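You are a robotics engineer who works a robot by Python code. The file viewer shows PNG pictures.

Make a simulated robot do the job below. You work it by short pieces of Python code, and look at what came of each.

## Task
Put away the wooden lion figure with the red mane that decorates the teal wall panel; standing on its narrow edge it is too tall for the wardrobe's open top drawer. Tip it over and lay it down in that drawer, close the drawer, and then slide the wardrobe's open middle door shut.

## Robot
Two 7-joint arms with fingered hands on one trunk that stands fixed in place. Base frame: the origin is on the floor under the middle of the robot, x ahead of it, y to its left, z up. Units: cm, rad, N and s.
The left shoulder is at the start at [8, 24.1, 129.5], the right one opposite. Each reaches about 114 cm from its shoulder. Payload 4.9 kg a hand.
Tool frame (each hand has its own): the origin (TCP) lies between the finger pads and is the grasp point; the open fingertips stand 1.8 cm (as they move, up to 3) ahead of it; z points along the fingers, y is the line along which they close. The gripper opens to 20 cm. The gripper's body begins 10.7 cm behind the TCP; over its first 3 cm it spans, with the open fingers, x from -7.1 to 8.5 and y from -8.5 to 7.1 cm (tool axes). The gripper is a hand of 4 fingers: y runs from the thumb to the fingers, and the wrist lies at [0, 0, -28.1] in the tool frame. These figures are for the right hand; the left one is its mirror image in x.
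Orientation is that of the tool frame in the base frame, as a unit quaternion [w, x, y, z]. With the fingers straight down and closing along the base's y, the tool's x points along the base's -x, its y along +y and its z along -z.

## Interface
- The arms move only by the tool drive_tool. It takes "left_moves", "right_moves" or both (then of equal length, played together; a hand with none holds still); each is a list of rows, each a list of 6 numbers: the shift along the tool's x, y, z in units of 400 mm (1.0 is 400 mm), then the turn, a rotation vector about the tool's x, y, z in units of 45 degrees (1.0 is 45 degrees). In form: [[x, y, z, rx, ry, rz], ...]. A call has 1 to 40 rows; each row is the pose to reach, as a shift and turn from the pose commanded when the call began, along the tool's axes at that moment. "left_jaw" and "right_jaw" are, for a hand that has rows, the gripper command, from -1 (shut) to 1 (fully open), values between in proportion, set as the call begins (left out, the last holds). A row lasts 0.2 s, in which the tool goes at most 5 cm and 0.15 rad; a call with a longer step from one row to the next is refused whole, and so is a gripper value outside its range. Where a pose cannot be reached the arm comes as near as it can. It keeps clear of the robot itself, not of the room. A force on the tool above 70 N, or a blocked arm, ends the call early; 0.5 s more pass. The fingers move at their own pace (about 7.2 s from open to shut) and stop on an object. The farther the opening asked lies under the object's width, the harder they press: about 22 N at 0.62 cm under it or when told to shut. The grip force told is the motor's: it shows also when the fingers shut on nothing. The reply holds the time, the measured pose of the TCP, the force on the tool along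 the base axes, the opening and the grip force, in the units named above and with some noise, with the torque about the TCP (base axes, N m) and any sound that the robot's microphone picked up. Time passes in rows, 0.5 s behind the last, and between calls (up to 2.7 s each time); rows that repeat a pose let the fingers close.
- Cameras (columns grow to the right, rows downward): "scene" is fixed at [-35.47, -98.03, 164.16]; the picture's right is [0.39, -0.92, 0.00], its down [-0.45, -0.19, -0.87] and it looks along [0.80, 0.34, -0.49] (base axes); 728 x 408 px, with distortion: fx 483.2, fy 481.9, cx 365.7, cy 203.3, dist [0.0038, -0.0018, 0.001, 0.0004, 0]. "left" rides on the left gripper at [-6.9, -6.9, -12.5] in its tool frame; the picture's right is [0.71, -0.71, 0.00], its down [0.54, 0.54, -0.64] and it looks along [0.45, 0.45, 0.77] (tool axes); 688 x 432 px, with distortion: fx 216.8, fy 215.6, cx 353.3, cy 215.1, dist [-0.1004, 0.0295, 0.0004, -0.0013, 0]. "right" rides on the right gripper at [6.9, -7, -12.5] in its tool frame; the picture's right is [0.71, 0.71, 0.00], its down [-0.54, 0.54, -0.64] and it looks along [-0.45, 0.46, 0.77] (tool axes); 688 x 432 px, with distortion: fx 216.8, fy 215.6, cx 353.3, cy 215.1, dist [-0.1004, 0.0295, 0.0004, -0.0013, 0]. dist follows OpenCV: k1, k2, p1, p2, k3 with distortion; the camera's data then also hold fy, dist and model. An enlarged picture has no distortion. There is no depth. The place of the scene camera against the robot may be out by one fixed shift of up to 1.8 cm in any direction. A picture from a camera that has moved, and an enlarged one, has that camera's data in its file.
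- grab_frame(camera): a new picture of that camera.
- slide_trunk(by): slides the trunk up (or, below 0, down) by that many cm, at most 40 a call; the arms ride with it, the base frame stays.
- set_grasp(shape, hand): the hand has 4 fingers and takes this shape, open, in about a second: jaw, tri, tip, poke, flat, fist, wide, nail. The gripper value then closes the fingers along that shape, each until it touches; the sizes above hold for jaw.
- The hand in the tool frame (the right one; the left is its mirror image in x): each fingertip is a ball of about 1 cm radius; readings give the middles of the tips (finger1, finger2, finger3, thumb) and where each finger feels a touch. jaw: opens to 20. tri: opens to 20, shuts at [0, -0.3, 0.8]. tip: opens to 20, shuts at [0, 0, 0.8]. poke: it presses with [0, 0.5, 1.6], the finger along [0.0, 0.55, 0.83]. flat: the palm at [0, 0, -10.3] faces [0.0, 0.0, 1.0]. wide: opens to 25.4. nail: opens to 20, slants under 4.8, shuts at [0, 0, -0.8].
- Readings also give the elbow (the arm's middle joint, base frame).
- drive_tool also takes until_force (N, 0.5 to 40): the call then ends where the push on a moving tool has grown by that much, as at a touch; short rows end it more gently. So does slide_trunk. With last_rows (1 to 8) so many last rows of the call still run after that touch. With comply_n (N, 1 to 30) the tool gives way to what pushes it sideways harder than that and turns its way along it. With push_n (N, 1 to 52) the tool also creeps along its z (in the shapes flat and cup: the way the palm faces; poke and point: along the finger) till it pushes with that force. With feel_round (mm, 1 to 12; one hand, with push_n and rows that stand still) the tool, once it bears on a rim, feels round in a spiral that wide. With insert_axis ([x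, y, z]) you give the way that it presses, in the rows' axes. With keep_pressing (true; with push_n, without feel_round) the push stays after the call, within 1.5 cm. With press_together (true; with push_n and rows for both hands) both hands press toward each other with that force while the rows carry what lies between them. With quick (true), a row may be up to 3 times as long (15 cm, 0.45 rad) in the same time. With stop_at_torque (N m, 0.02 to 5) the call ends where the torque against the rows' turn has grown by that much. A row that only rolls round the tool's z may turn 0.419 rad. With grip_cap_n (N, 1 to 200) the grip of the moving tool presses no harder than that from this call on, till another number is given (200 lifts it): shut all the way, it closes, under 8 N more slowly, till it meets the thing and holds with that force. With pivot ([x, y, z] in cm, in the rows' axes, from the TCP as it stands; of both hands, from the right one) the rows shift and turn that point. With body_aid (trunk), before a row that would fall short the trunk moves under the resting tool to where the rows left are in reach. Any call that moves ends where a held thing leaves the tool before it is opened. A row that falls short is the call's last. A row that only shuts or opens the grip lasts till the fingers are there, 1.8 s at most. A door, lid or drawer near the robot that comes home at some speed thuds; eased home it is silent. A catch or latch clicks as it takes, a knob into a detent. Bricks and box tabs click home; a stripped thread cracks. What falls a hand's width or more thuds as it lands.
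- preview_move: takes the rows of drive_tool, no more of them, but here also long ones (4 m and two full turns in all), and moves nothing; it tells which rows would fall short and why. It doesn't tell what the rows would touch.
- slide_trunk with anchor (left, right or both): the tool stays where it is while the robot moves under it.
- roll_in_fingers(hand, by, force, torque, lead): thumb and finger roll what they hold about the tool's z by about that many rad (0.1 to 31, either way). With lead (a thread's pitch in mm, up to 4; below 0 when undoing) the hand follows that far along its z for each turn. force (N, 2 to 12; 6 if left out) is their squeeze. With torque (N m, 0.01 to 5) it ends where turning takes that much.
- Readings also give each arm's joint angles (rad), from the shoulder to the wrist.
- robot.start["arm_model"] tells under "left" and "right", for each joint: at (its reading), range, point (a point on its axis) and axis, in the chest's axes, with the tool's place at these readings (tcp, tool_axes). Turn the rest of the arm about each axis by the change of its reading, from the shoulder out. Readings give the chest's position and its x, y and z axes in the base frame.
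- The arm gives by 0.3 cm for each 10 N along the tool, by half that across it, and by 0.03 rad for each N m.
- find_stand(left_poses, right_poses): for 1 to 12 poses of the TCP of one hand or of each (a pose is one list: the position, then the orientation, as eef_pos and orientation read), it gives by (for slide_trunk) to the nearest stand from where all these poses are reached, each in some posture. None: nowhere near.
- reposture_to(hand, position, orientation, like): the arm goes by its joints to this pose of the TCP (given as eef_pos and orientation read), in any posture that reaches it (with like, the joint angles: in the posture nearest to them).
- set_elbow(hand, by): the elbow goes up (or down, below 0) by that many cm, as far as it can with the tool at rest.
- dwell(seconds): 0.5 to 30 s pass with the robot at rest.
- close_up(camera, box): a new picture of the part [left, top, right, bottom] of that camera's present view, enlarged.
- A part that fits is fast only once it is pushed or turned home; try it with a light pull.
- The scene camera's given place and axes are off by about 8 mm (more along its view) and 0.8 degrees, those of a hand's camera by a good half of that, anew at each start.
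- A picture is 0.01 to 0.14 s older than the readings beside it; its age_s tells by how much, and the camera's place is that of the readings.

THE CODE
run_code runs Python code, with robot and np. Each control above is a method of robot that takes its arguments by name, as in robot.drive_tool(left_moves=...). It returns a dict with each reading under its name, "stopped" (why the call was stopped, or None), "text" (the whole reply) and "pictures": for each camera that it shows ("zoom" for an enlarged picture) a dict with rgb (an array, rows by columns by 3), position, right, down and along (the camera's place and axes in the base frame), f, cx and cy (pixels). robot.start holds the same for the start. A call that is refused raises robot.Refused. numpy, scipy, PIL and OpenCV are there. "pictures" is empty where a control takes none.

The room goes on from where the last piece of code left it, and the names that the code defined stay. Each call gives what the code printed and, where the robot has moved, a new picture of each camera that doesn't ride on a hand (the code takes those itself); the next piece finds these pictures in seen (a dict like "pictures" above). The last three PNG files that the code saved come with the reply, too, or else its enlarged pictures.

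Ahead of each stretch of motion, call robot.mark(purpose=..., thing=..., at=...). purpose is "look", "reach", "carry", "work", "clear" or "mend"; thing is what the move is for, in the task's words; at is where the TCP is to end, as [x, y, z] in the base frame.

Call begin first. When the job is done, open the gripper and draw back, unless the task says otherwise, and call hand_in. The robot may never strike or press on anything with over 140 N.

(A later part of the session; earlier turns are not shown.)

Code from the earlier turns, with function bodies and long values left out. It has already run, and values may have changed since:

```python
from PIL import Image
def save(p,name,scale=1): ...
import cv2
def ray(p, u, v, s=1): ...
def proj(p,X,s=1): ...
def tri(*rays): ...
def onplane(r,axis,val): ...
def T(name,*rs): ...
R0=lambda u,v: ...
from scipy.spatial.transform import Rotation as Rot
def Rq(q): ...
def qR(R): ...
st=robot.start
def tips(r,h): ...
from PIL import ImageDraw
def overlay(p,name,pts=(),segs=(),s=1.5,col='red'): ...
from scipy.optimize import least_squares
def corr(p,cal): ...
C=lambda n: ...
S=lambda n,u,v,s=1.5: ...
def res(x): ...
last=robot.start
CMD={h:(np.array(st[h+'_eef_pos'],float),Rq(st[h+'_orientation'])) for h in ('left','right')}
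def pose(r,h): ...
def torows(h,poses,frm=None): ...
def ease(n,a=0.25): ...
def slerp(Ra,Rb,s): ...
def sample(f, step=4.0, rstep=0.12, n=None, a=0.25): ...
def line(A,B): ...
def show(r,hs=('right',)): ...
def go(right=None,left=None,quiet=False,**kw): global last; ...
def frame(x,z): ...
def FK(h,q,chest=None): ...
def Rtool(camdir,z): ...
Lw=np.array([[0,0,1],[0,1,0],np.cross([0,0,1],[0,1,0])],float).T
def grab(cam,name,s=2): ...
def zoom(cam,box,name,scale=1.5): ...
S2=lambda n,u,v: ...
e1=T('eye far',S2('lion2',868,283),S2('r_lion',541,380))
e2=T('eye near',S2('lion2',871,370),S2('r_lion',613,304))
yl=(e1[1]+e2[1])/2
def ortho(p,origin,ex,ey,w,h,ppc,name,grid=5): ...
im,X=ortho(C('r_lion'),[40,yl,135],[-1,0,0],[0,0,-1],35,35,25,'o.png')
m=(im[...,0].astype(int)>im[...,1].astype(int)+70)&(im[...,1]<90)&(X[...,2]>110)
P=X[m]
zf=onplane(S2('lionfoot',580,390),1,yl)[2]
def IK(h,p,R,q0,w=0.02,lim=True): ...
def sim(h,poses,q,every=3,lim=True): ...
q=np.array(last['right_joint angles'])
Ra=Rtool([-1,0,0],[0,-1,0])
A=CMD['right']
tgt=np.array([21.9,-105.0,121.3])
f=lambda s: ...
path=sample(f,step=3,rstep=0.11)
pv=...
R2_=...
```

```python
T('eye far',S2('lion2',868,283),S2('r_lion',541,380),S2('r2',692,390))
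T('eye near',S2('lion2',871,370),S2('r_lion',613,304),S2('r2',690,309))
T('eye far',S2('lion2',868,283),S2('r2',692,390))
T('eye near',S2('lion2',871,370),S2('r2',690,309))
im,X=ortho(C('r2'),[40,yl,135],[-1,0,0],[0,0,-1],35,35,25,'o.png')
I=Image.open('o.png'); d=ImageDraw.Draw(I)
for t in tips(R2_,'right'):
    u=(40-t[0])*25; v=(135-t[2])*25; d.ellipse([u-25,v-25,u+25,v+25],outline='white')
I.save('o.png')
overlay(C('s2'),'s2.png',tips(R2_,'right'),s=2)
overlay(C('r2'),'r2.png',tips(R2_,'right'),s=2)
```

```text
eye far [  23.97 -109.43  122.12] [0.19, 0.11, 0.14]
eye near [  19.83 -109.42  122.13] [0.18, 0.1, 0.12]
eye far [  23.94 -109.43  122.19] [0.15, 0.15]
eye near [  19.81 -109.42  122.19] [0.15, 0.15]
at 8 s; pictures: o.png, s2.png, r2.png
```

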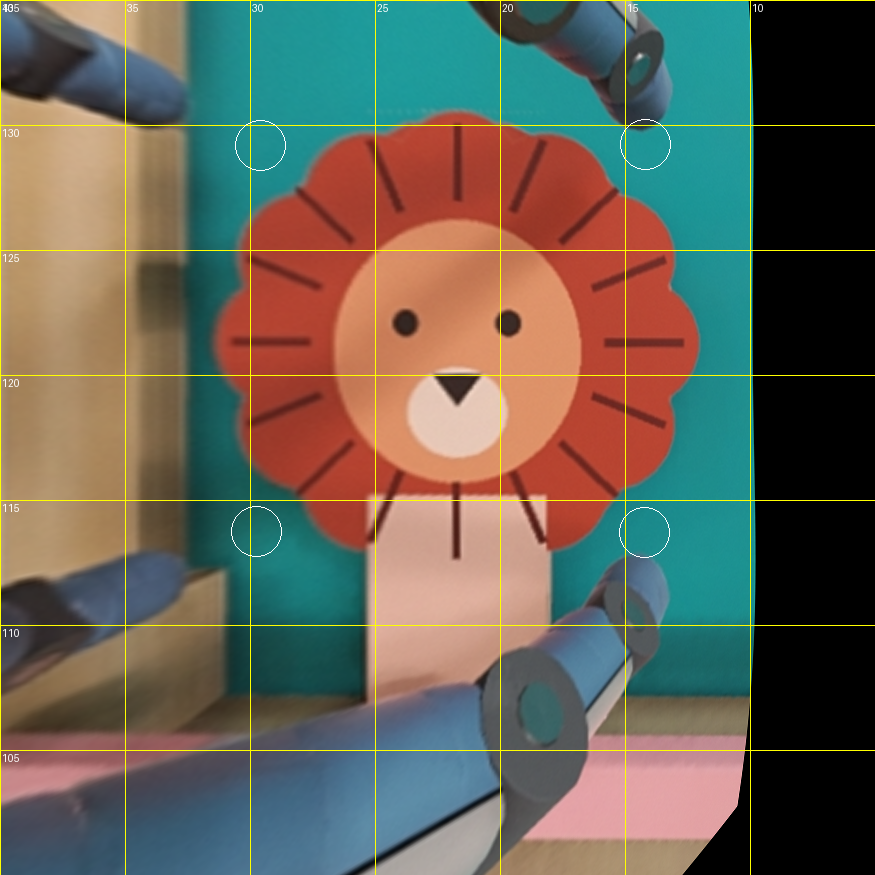

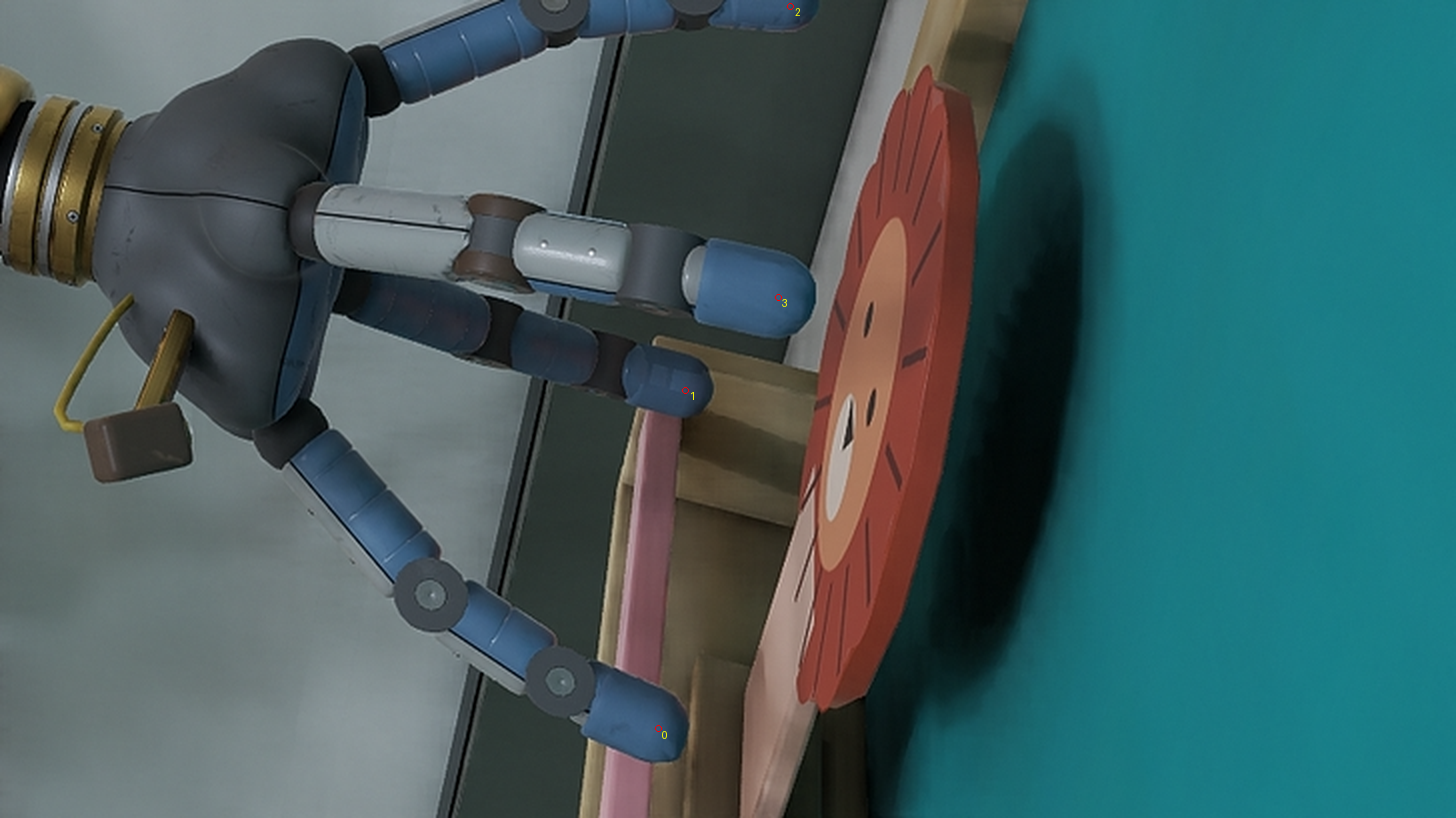

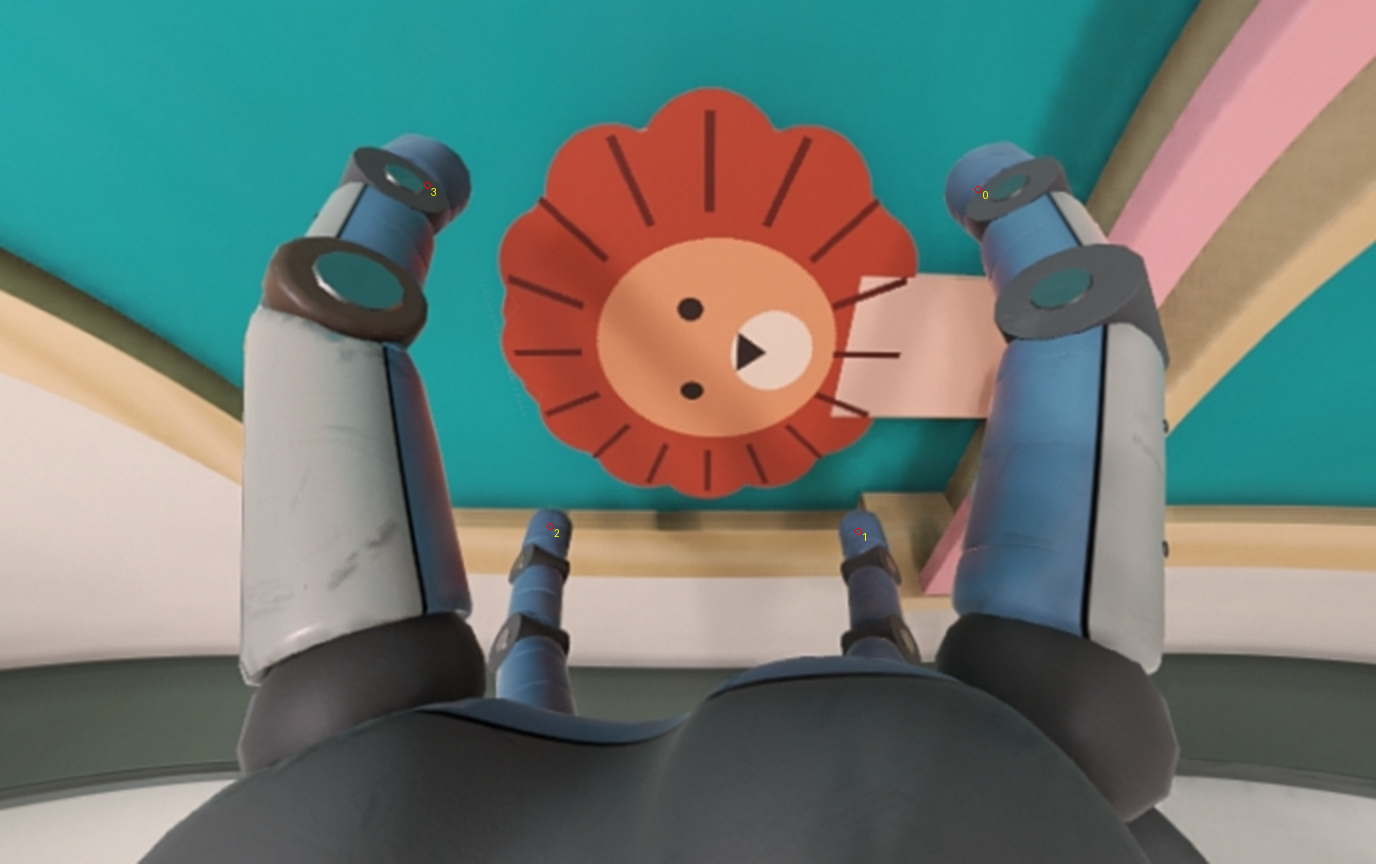

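```python
G=(np.array([21.75,-109.5,121.2]),Ra)
robot.mark(purpose='reach',thing='wooden lion figure',at=G[0].tolist())
r=go(right=sample(line(CMD['right'],G),n=6),until_force=5)
if not r['stopped']:
    r=go(right=[G]*2,right_jaw=-1,grip_cap_n=18)
print(r['text'])
grab('right','r3')
p=zoom('scene',[520,200,680,408],'s3',2)
```

```text
t 10.1 stopped None
  right_eef_pos [21.77, -109.41, 121.3]
  right_orientation [0.27, 0.273, 0.653, -0.652]
  right_force [0.9, 0.1, 0.4]
  right_ft_torque [0.01, -0.02, 0.03]
  right_grip_width 20.0
  right_grip_force 0.1
  right_shape jaw
  right_fingertips [[10.97, -0.01, 0.81], [0.0, 10.98, 0.75], [-10.84, -0.03, 0.8], [-0.03, -10.98, 0.72]]
  right_joint angles [1.056, 0.597, 0.37, 1.831, 2.859, 0.801, 0.782]
  right_elbow [20.46, -49.46, 94.93]
  right joints allow a turn about the tool's z of [2.269, -4.363]
  trunk travel left (down, up) [-31.3, 52.7]
  chest position [0.4, -0.25, 129.52]
t 12.0 stopped None
  right_eef_pos [21.78, -109.4, 121.28]
  right_orientation [0.27, 0.272, 0.654, -0.653]
  right_force [-0.9, -0.3, -0.6]
  right_mean force [0.1, 0.16, 0.06]
  right_ft_torque [0.0, 0.0, 0.0]
  right_grip_width 17.75
  right_grip_force 18.1
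  right_shape jaw
  right_fingertips [[9.62, -0.06, 0.88], [-0.03, 9.6, 0.98], [-9.8, -0.03, 0.87], [-0.02, -9.76, 0.94]]
  right_touch [[8.9, 0.05, 0.89], [0.07, 9.11, 0.86], [-9.2, -0.07, 0.96], [-0.16, -9.12, 0.68]]
  right_joint angles [1.056, 0.595, 0.37, 1.831, 2.861, 0.803, 0.78]
  right_elbow [20.46, -49.46, 94.93]
  right joints allow a turn about the tool's z of [2.269, -4.363]
  trunk travel left (down, up) [-31.3, 52.7]
  chest position [0.44, -0.24, 129.55]
time: 12.0
left_eef_pos: [58.59, 5.33, 138.6]
left_orientation: [0.0, 0.001, 1.0, 0.001]
left_force: [0.6, -0.1, -0.5]
left_mean force: [0.16, -0.06, 0.15]
left_ft_torque: [0.01, 0.0, 0.02]
left_grip_width: 20.0
left_grip_force: 0.0
left_shape: jaw
left_fingertips: [[-11.04, 0.11, 0.83], [0.06, 10.98, 0.8], [10.94, -0.02, 0.72], [0.01, -10.97, 0.82]]
left_joint angles: [0.539, 2.028, -1.148, 1.63, -1.058, 1.92, -0.29]
left_elbow: [43.64, 41.07, 150.7]
right_eef_pos: [21.78, -109.4, 121.28]
right_orientation: [0.27, 0.272, 0.654, -0.653]
right_force: [-0.9, -0.3, -0.6]
right_mean force: [0.1, 0.16, 0.06]
right_ft_torque: [0.0, 0.0, 0.0]
right_grip_width: 17.75
right_grip_force: 18.1
right_shape: jaw
right_fingertips: [[9.62, -0.06, 0.88], [-0.03, 9.6, 0.98], [-9.8, -0.03, 0.87], [-0.02, -9.76, 0.94]]
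right_touch: [[8.9, 0.05, 0.89], [0.07, 9.11, 0.86], [-9.2, -0.07, 0.96], [-0.16, -9.12, 0.68]]
right_joint angles: [1.056, 0.595, 0.37, 1.831, 2.861, 0.803, 0.78]
right_elbow: [20.46, -49.46, 94.93]
right joints allow a turn about the tool's z of: [2.269, -4.363]
trunk travel left (down, up): [-31.3, 52.7]
chest position: [0.44, -0.24, 129.55]
chest axes: [[1.0, 0.0, -0.0034], [0.0, 1.0, 0.0021], [0.0034, -0.0021, 1.0]]
at 12 s; pictures: scene, r3.png, s3.png
```

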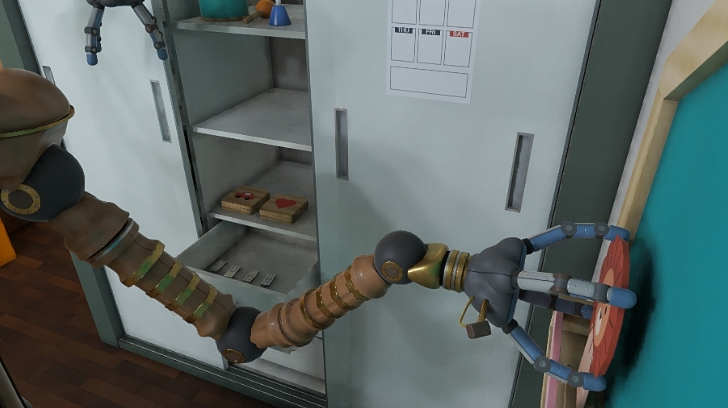

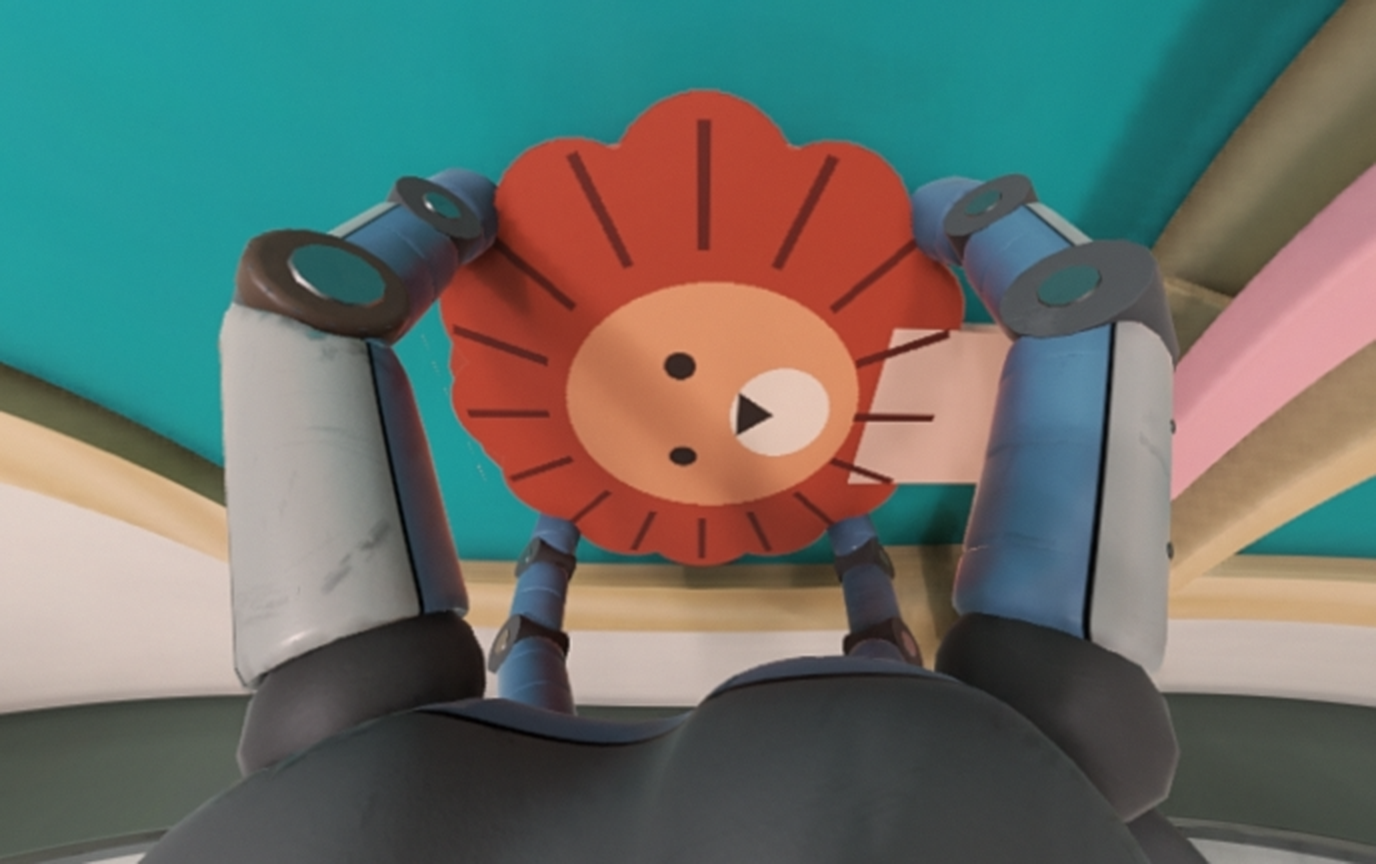

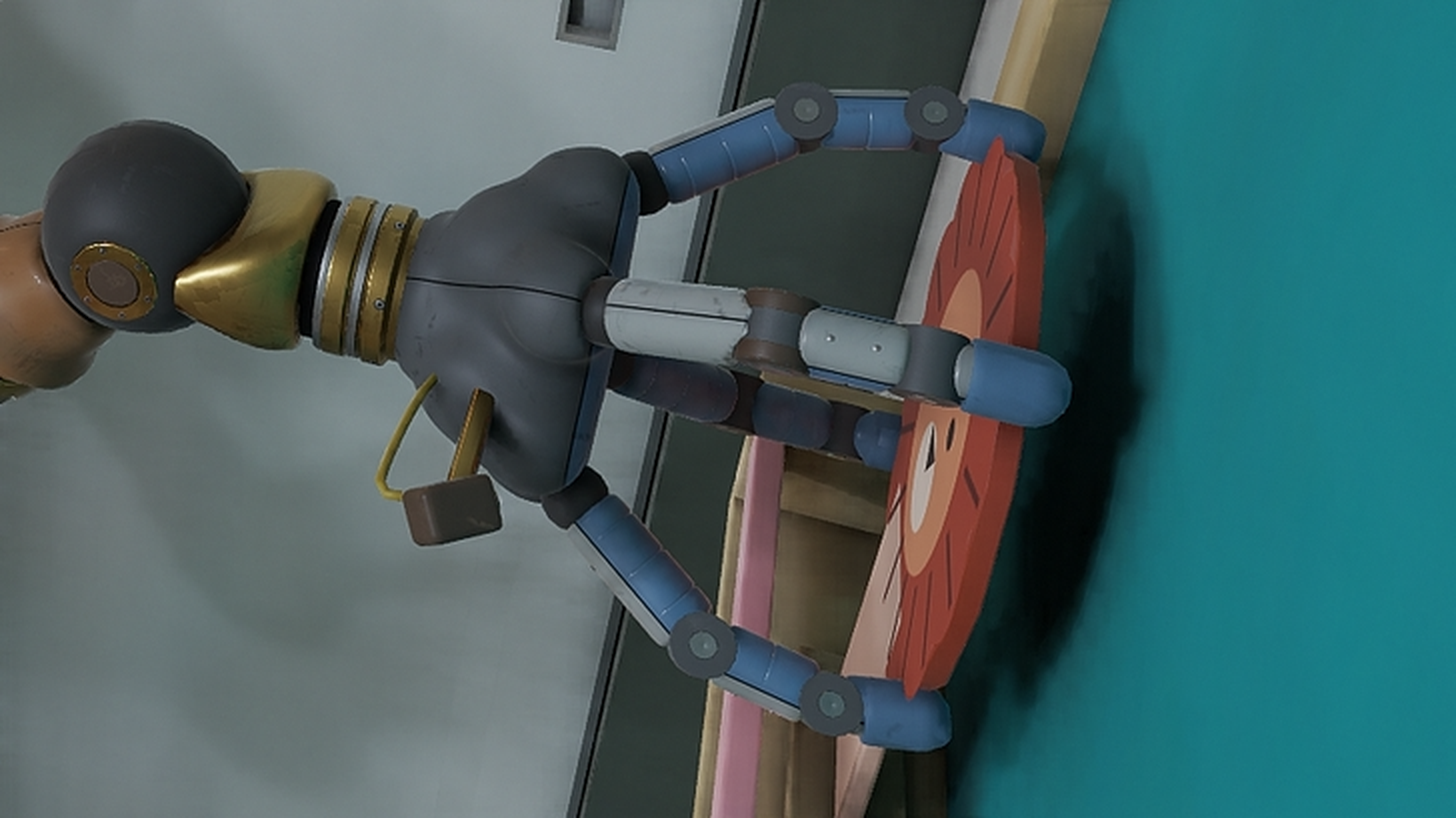

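```python
R3_=last
_=ortho(C('r_drawer'),[100,15,62.2],[0,-1,0],[-1,0,0],60,55,16,'o1.png')
_=ortho(C('l_drawer'),[100,15,75.2],[0,-1,0],[-1,0,0],60,55,16,'o2.png')
p=zoom('scene',[270,250,330,310],'s_corner',2)
```

```text
at 12 s; pictures: o1.png, o2.png, s_corner.png
```

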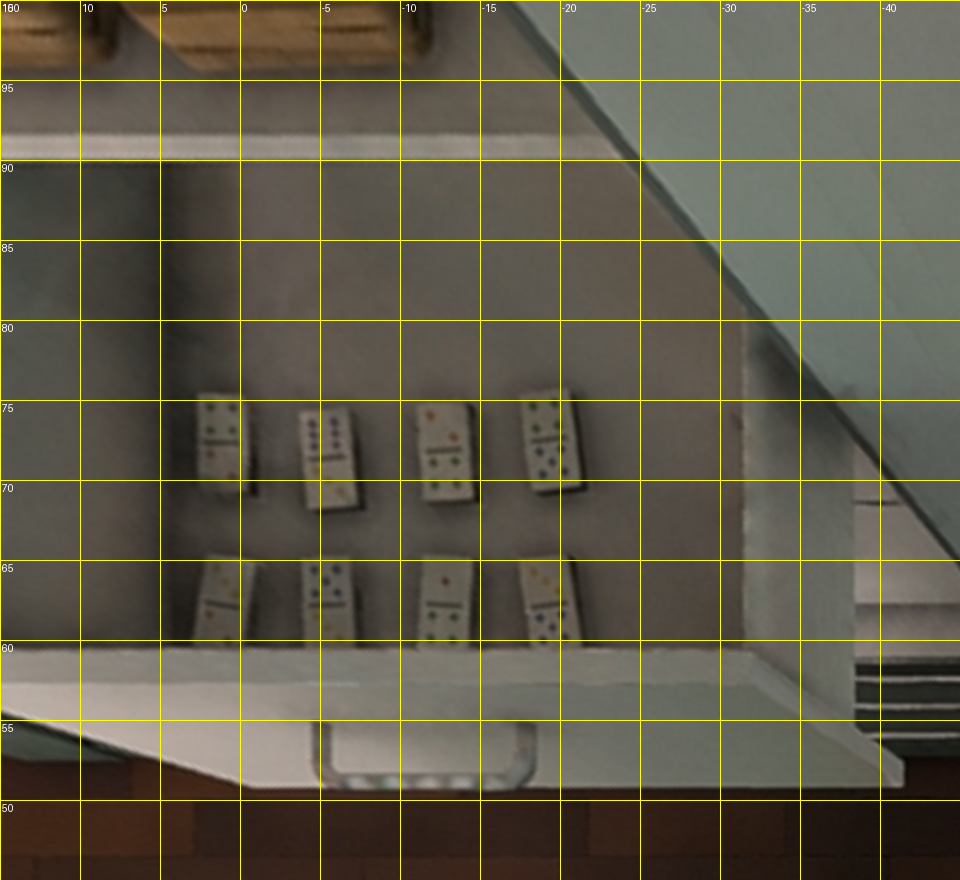

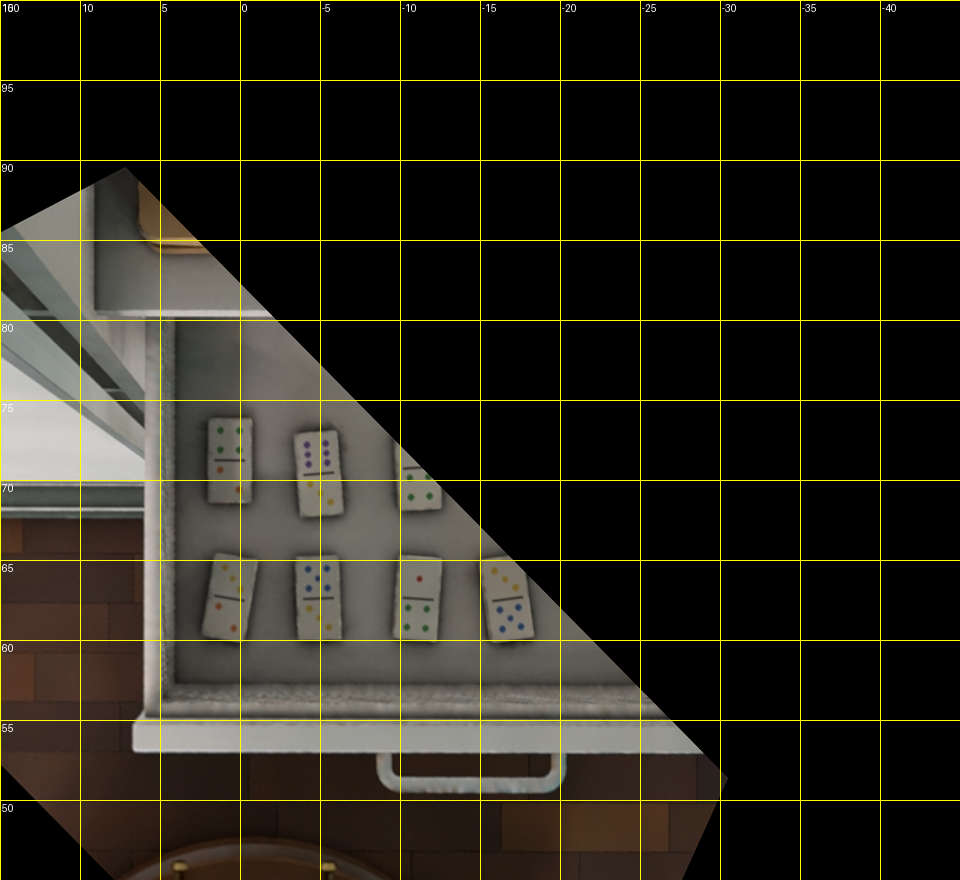

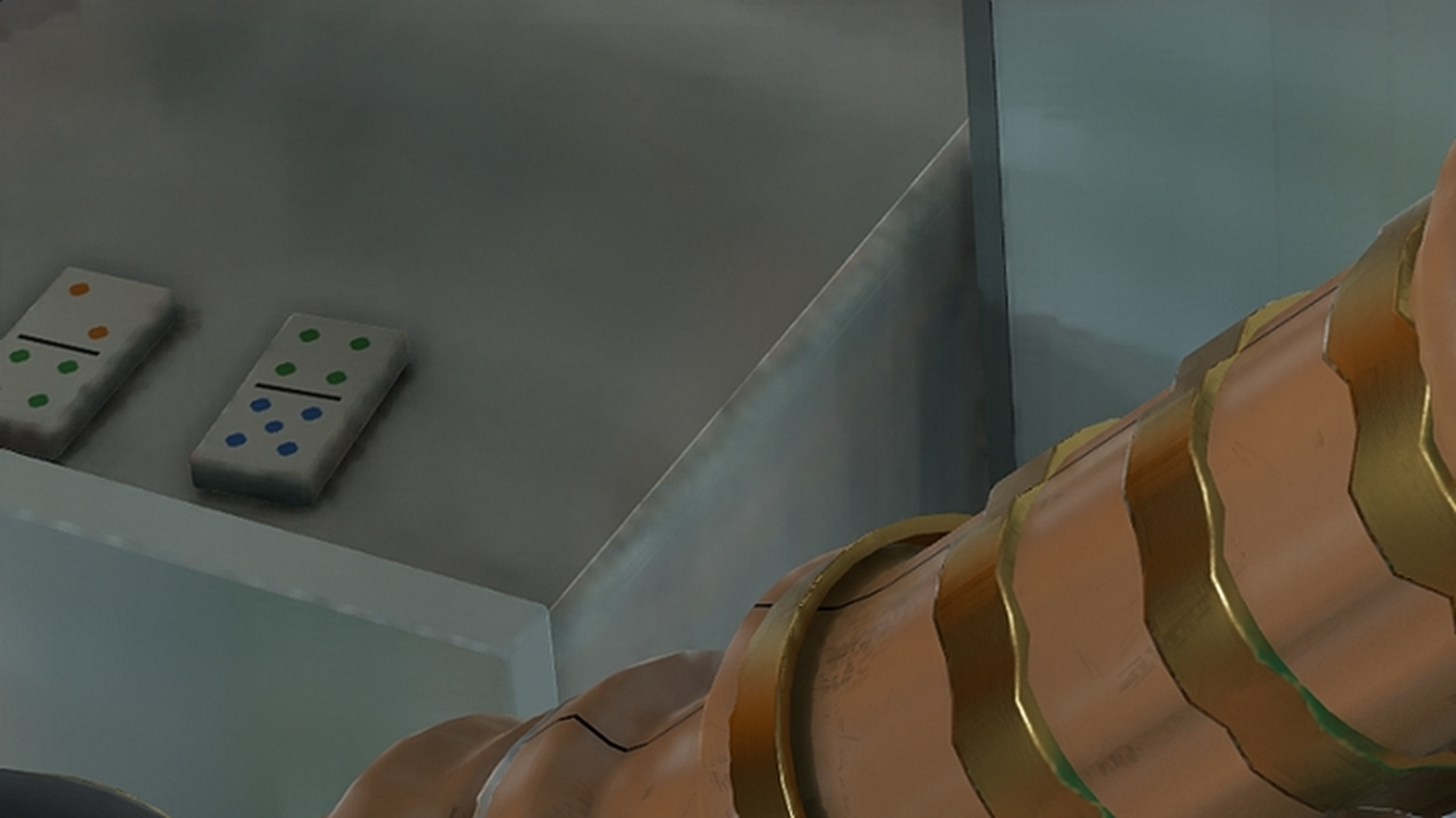

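```python
def o1(u,v): return np.array([100-v/16,15-u/16])
DOM=[np.array([o1(*a) for a in q]) for q in [
 [(197,393),(248,393),(250,491),(198,491)],[(299,411),(349,408),(357,505),(307,510)],[(417,404),(468,403),(473,500),(423,502)],[(519,395),(570,389),(582,486),(532,492)],
 [(207,555),(256,562),(246,660),(195,654)],[(302,557),(351,557),(352,655),(303,655)],[(422,556),(472,558),(468,655),(418,654)],[(518,560),(567,555),(578,650),(528,656)]]]
def dpoly(p,Q): return -cv2.pointPolygonTest((Q*100).astype(np.float32),(float(p[0]*100),float(p[1]*100)),True)/100
def clear(xc,yc,th,verbose=False):
    c=np.array([xc,yc]); e=lambda a:np.array([np.cos(np.radians(a)),np.sin(np.radians(a))])
    F=[c+r_*e(th+a) for a in (45,135,225,315) for r_ in (9.7,10.3)]
    cf=min(dpoly(p,Q) for p in F for Q in DOM)-0.95
    cw=min(min(p[1]+36.5,p[0]-56) for p in F)-1.3
    cm=min(yc+36.5-9.5,xc-56-9.7)
    foot=[c+16.8*e(th)+s*e(th+90) for s in np.linspace(-4.9,4.9,9)]
    co=min(dpoly(p,Q) for p in foot for Q in DOM)-0.6
    cfw=min(p[1]+36.5 for p in foot)-0.6
    cs=80-xc-7.1
    v=dict(finger_dom=cf,finger_wall=cw,mane=cm,foot_dom=co,foot_wall=cfw,shelf=cs)
    return {k:round(x,2) for k,x in v.items()} if verbose else min(v.values())
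for th in range(-30,130,5):
    b=max((clear(x,y,th),x,y) for x in np.arange(66,73,0.5) for y in np.arange(-27,-14,0.5))
    print(th,np.round(b,2),clear(b[1],b[2],th,True))
```

```text
-30 [  0.71  69.5  -20.5 ] {'finger_dom': 0.71, 'finger_wall': np.float64(2.25), 'mane': np.float64(3.8), 'foot_dom': 10.79, 'foot_wall': np.float64(2.76), 'shelf': np.float64(3.4)}
-25 [  0.84  70.5  -19.5 ] {'finger_dom': 0.84, 'finger_wall': np.float64(3.52), 'mane': np.float64(4.8), 'foot_dom': 11.02, 'foot_wall': np.float64(4.86), 'shelf': np.float64(2.4)}
-20 [  1.07  71.   -19.  ] {'finger_dom': 1.07, 'finger_wall': np.float64(4.37), 'mane': np.float64(5.3), 'foot_dom': 11.24, 'foot_wall': np.float64(6.55), 'shelf': np.float64(1.9)}
-15 [  1.19  71.5  -18.  ] {'finger_dom': 1.19, 'finger_wall': np.float64(5.28), 'mane': np.float64(5.8), 'foot_dom': 11.48, 'foot_wall': np.float64(8.82), 'shelf': np.float64(1.4)}
-10 [  1.   71.5 -17.5] {'finger_dom': 1.0, 'finger_wall': np.float64(5.76), 'mane': np.float64(5.8), 'foot_dom': 11.53, 'foot_wall': np.float64(10.66), 'shelf': np.float64(1.4)}
-5 [  0.9  72.  -17. ] {'finger_dom': 0.93, 'finger_wall': np.float64(6.81), 'mane': np.float64(6.3), 'foot_dom': 12.22, 'foot_wall': np.float64(12.55), 'shelf': np.float64(0.9)}
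0 [  0.82  72.   -16.  ] {'finger_dom': 0.82, 'finger_wall': np.float64(7.42), 'mane': np.float64(6.3), 'foot_dom': 12.52, 'foot_wall': np.float64(15.0), 'shelf': np.float64(0.9)}
5 [  0.98  71.5  -15.5 ] {'finger_dom': 0.98, 'finger_wall': np.float64(6.31), 'mane': np.float64(5.8), 'foot_dom': 12.49, 'foot_wall': np.float64(16.98), 'shelf': np.float64(1.4)}
10 [  0.92  71.5  -15.  ] {'finger_dom': 0.92, 'finger_wall': np.float64(5.76), 'mane': np.float64(5.8), 'foot_dom': 12.1, 'foot_wall': np.float64(18.99), 'shelf': np.float64(1.4)}
15 [  0.71  72.   -14.5 ] {'finger_dom': 0.71, 'finger_wall': np.float64(5.78), 'mane': np.float64(6.3), 'foot_dom': 11.92, 'foot_wall': np.float64(21.02), 'shelf': np.float64(0.9)}
20 [  0.3  72.  -20. ] {'finger_dom': 0.3, 'finger_wall': np.float64(5.37), 'mane': np.float64(6.3), 'foot_dom': 10.85, 'foot_wall': np.float64(17.04), 'shelf': np.float64(0.9)}
25 [  0.47  67.5  -19.  ] {'finger_dom': 0.47, 'finger_wall': np.float64(0.52), 'mane': np.float64(1.8), 'foot_dom': 5.59, 'foot_wall': np.float64(19.56), 'shelf': np.float64(5.4)}
30 [  0.61  68.   -19.  ] {'finger_dom': 0.61, 'finger_wall': np.float64(0.75), 'mane': np.float64(2.3), 'foot_dom': 5.02, 'foot_wall': np.float64(21.06), 'shelf': np.float64(4.9)}
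35 [  0.23  68.5  -18.5 ] {'finger_dom': 0.23, 'finger_wall': np.float64(1.06), 'mane': np.float64(2.8), 'foot_dom': 4.46, 'foot_wall': np.float64(23.02), 'shelf': np.float64(4.4)}
40 [ -0.06  67.5  -18.5 ] {'finger_dom': -0.02, 'finger_wall': np.float64(-0.06), 'mane': np.float64(1.8), 'foot_dom': 2.29, 'foot_wall': np.float64(24.45), 'shelf': np.float64(5.4)}
45 [ -0.02  68.   -20.  ] {'finger_dom': -0.02, 'finger_wall': np.float64(0.4), 'mane': np.float64(2.3), 'foot_dom': 1.44, 'foot_wall': np.float64(24.31), 'shelf': np.float64(4.9)}
50 [  0.44  68.   -24.  ] {'finger_dom': 0.64, 'finger_wall': np.float64(0.44), 'mane': np.float64(2.3), 'foot_dom': 0.69, 'foot_wall': np.float64(21.62), 'shelf': np.float64(4.9)}
55 [  0.52  69.   -24.5 ] {'finger_dom': 0.54, 'finger_wall': np.float64(0.56), 'mane': np.float64(2.5), 'foot_dom': 0.52, 'foot_wall': np.float64(22.35), 'shelf': np.float64(3.9)}
60 [  0.3  72.  -19.5] {'finger_dom': 0.3, 'finger_wall': np.float64(4.75), 'mane': np.float64(6.3), 'foot_dom': 1.53, 'foot_wall': np.float64(28.5), 'shelf': np.float64(0.9)}
65 [  0.59  72.   -19.  ] {'finger_dom': 0.6, 'finger_wall': np.float64(5.02), 'mane': np.float64(6.3), 'foot_dom': 0.59, 'foot_wall': np.float64(30.06), 'shelf': np.float64(0.9)}
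70 [  0.43  71.5  -19.5 ] {'finger_dom': 0.47, 'finger_wall': np.float64(4.87), 'mane': np.float64(5.8), 'foot_dom': 0.43, 'foot_wall': np.float64(30.51), 'shelf': np.float64(1.4)}
75 [  0.47  72.   -19.5 ] {'finger_dom': 0.56, 'finger_wall': np.float64(5.78), 'mane': np.float64(6.3), 'foot_dom': 0.47, 'foot_wall': np.float64(31.36), 'shelf': np.float64(0.9)}
80 [  0.4  72.5 -19. ] {'finger_dom': 0.62, 'finger_wall': np.float64(6.76), 'mane': np.float64(6.8), 'foot_dom': 0.41, 'foot_wall': np.float64(32.59), 'shelf': np.float64(0.4)}
85 [  0.04  72.5  -18.5 ] {'finger_dom': 0.04, 'finger_wall': np.float64(7.31), 'mane': np.float64(6.8), 'foot_dom': 0.15, 'foot_wall': np.float64(33.71), 'shelf': np.float64(0.4)}
90 [ -0.49  72.5  -18.  ] {'finger_dom': -0.49, 'finger_wall': np.float64(7.92), 'mane': np.float64(6.8), 'foot_dom': -0.01, 'foot_wall': np.float64(34.7), 'shelf': np.float64(0.4)}
95 [ -0.41  66.   -18.  ] {'finger_dom': -0.41, 'finger_wall': np.float64(0.81), 'mane': np.float64(0.3), 'foot_dom': -0.39, 'foot_wall': np.float64(34.21), 'shelf': np.float64(6.9)}
100 [ -0.07  66.   -25.  ] {'finger_dom': -0.07, 'finger_wall': np.float64(0.26), 'mane': np.float64(0.3), 'foot_dom': 0.0, 'foot_wall': np.float64(26.59), 'shelf': np.float64(6.9)}
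105 [  0.2  66.5 -25. ] {'finger_dom': 0.2, 'finger_wall': np.float64(0.28), 'mane': np.float64(0.8), 'foot_dom': 0.42, 'foot_wall': np.float64(25.86), 'shelf': np.float64(6.4)}
110 [  0.18  67.   -25.  ] {'finger_dom': 0.18, 'finger_wall': np.float64(0.37), 'mane': np.float64(1.3), 'foot_dom': 0.3, 'foot_wall': np.float64(25.01), 'shelf': np.float64(5.9)}
115 [ -0.08  67.5  -25.  ] {'finger_dom': -0.08, 'finger_wall': np.float64(0.52), 'mane': np.float64(1.8), 'foot_dom': 0.16, 'foot_wall': np.float64(24.06), 'shelf': np.float64(5.4)}
120 [ -0.25  67.   -18.5 ] {'finger_dom': -0.17, 'finger_wall': np.float64(-0.25), 'mane': np.float64(1.3), 'foot_dom': -0.14, 'foot_wall': np.float64(29.5), 'shelf': np.float64(5.9)}
125 [ -0.3  68.  -18. ] {'finger_dom': -0.3, 'finger_wall': np.float64(0.56), 'mane': np.float64(2.3), 'foot_dom': -0.2, 'foot_wall': np.float64(28.85), 'shelf': np.float64(4.9)}
at 12 s; pictures: none, as the robot has not moved
```

```python
def Rlay(th):
    u=-np.array([np.cos(np.radians(th)),np.sin(np.radians(th)),0])
    return np.array([u,[0,0,1],np.cross(u,[0,0,1])],float).T@Lw.T@Ra
from scipy.special import comb
def bez(P):
    P=np.array(P,float); n=len(P)-1
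    return lambda s: sum(comb(n,i)*s**i*(1-s)**(n-i)*P[i] for i in range(n+1))
def sm(s,a=0,b=1):
    t=np.clip((s-a)/(b-a),0,1); return t*t*(3-2*t)
U=(np.array([21.75,-109.2,128.7]),Ra)
lift=sample(line(G,U),n=6)
bz=bez([U[0],[22,-88,133],[50,-68,118],[42,-24,94],[58,-24,86],[67,-24,84]])
carry=sample(lambda s:(bz(s),slerp(Ra,Rlay(78),sm(s,0.06,0.72))),step=4.3)
print(len(carry)); pv=robot.preview_move(right_moves=torows('right',[U]+carry))['text']; print(pv)
if pv.startswith('every'):
    robot.mark(purpose='carry',thing='wooden lion figure',at=[69,-24.5,63.5])
    r=go(right=lift)
    grab('right','r4'); p=zoom('scene',[520,180,680,408],'s4',2)
```

```text
32
every row is in reach
right fingertips at the last pose, as now bent (base frame): [[61.7, -15.8, 83.3], [75.1, -18.6, 83.3], [72.4, -32.0, 83.3], [58.8, -29.2, 83.3]]
t 13.8 stopped None
  right_eef_pos [21.79, -109.1, 128.86]
  right_orientation [0.27, 0.272, 0.654, -0.653]
  right_force [0.7, 0.8, -1.0]
  right_ft_torque [0.02, 0.02, 0.0]
  right_grip_width 17.75
  right_grip_force 18.4
  right_shape jaw
  right_fingertips [[9.55, -0.01, 0.93], [-0.03, 9.7, 0.87], [-9.8, -0.03, 0.87], [-0.06, -9.69, 0.95]]
  right_touch [[8.85, 0.03, 0.84], [0.07, 9.09, 0.86], [-9.17, -0.11, 0.91], [-0.1, -9.1, 0.69]]
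  right_joint angles [1.082, 0.712, 0.335, 1.859, 2.857, 0.941, 0.74]
  right_elbow [21.95, -52.96, 98.15]
  right joints allow a turn about the tool's z of [2.269, -4.189]
  trunk travel left (down, up) [-31.3, 52.7]
  chest position [0.45, -0.26, 129.5]
at 14 s; pictures: scene, r4.png, s4.png
```

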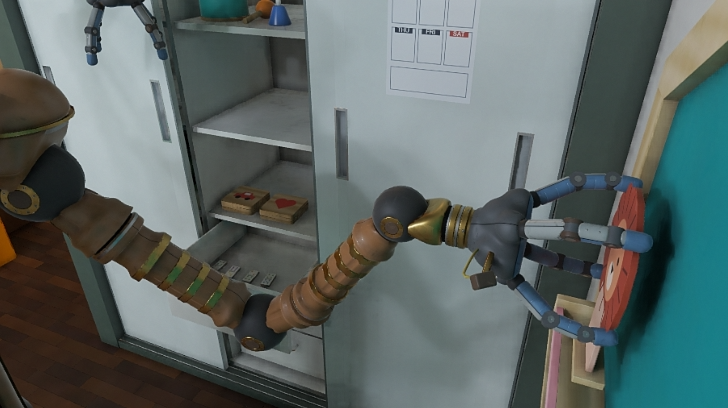

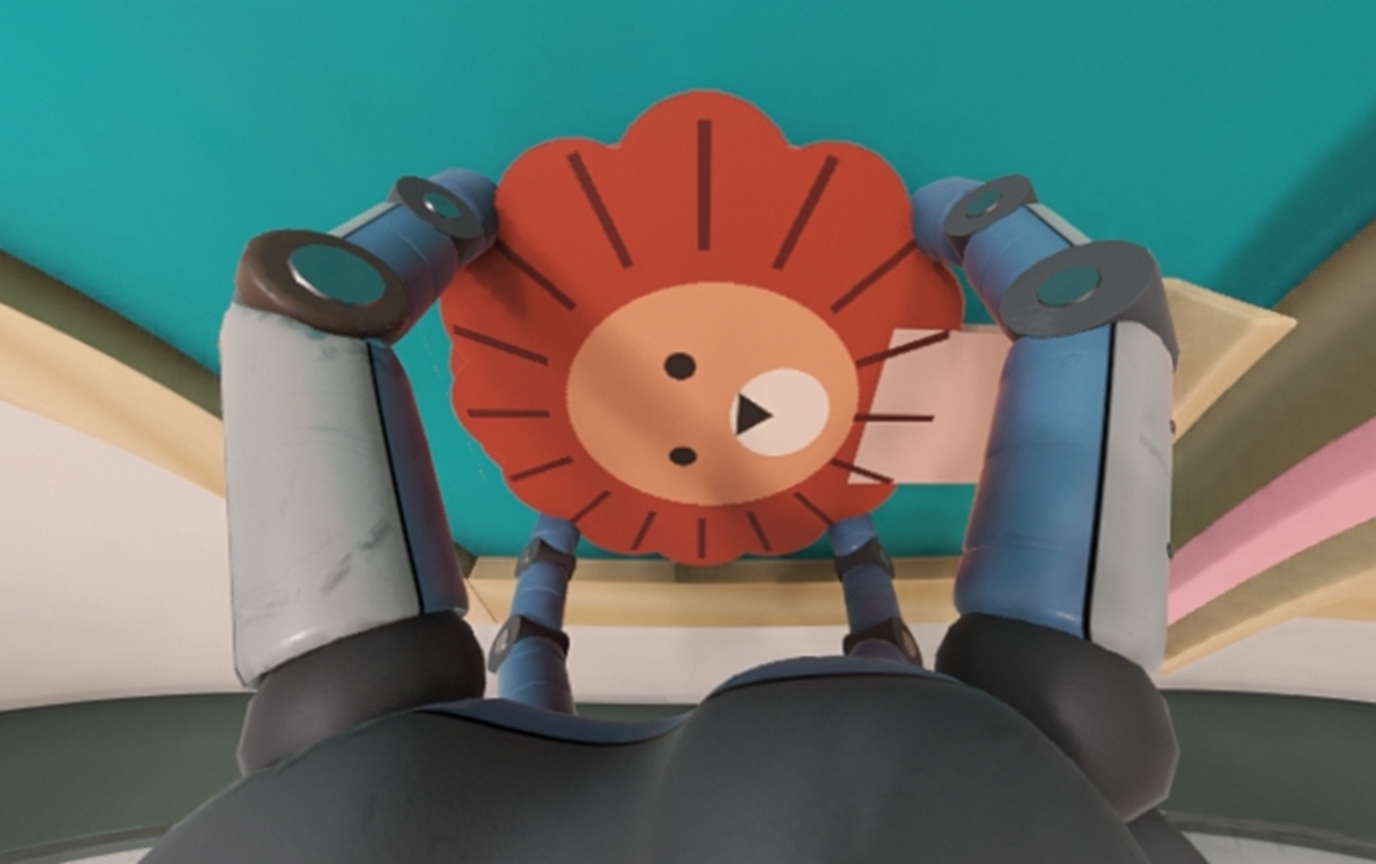

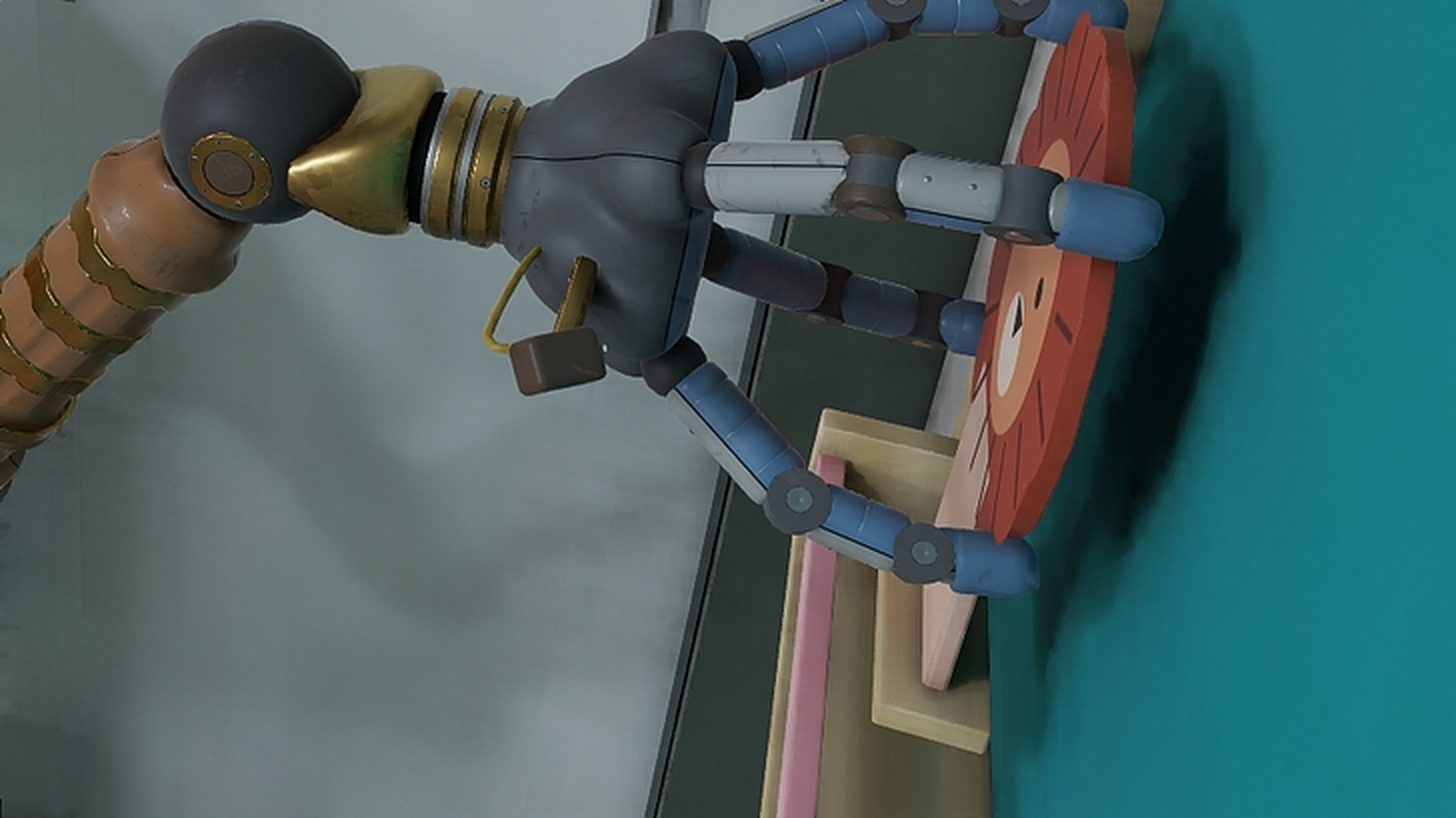

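```python
R4_=last
zf2=105.1+7.58
print('foot corners',[onplane(S2('s4',*uv),2,zf2) for uv in [(875,708),(988,738)]], onplane(S2('s4',983,753),0,17.0))
# lion points in tool frame
Lp=np.array([[21.8+9.7*np.cos(a),-109.8,121.3+9.7*np.sin(a)] for a in np.linspace(0,6.28,13)]+[[x,y,103.9] for x in (16.9,26.8) for y in (-107.9,-111.8)])
pg,Rg_=pose(R3_,'right'); LT=(Lp-pg)@Rg_
HT=np.array([[10.9*np.cos(a),10.9*np.sin(a),z] for a in (0,1.571,3.142,4.712) for z in (1.9,-2,-5)]+[[8.5,-8.5,-12.5],[8.5,-8.5,-16]]+[[7.1*np.cos(a),7.1*np.sin(a),z] for a in np.linspace(0,6.28,13) for z in (-11,-14,-16,-28)])
BOX={'ledge':([-60,-114,102],[37.2,-104.8,108.6]),'wall':([-100,-130,0],[70,-113.4,200]),'door':([70.5,-114,0],[120,-39.6,220]),'front':([53.1,-38.1,53.6],[56.1,6.6,75.3]),
 'sideR':([55,-37.6,60],[96,-36.5,74.5]),'sideL':([55,5,60],[96,6.1,74.5]),'shelf':([80,-40,76.1],[120,9,78]),'blocks':([83.5,-25,78],[98,7,82.5]),'leftdoor':([73,9,0],[120,70,220]),'shelf2':([80,-40,103],[120,9,112])}
def bdist(P,b): return np.linalg.norm(np.maximum(0,np.maximum(np.array(b[0])-P,P-np.array(b[1]))),axis=1).min()
def chk(path,pts):
    return {k:round(float(min(bdist(p+pts@R.T,b) for p,R in path)),1) for k,b in BOX.items()}
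c=chk(carry,np.vstack([LT,HT])); print(c)
if min(c.values())>1.4:
    r=go(right=carry); R5_=r
    grab('right','r5'); p=zoom('scene',[150,130,380,350],'s5',2)
```

```text
foot corners [array([  16.45, -107.41,  112.68]), array([  16.58, -111.27,  112.68])] [  17.   -111.37  111.47]
{'ledge': 2.8, 'wall': 2.2, 'door': 6.4, 'front': 7.0, 'sideR': 8.3, 'sideL': 13.1, 'shelf': 5.6, 'blocks': 7.1, 'leftdoor': 16.6, 'shelf2': 5.9}
t 20.8 stopped None
  right_eef_pos [66.9, -23.64, 84.3]
  right_orientation [0.001, 0.478, 0.878, -0.002]
  right_force [0.0, 0.8, -1.1]
  right_ft_torque [-0.04, 0.06, -0.02]
  right_grip_width 17.75
  right_grip_force 18.2
  right_shape jaw
  right_fingertips [[9.55, -0.01, 0.93], [-0.03, 9.7, 0.87], [-9.8, -0.03, 0.87], [-0.06, -9.69, 0.95]]
  right_touch [[8.9, 0.02, 0.94], [0.02, 9.0, 0.87], [-9.23, -0.11, 0.95], [-0.13, -9.07, 0.65]]
  right_joint angles [-0.892, 1.264, 1.679, 1.778, 1.897, 1.527, 1.658]
  right_elbow [37.9, 6.25, 115.58]
  right joints allow a turn about the tool's z of [1.396, -4.887]
  trunk travel left (down, up) [-31.3, 52.7]
  chest position [0.58, 0.13, 129.5]
at 21 s; pictures: scene, r5.png, s5.png
```

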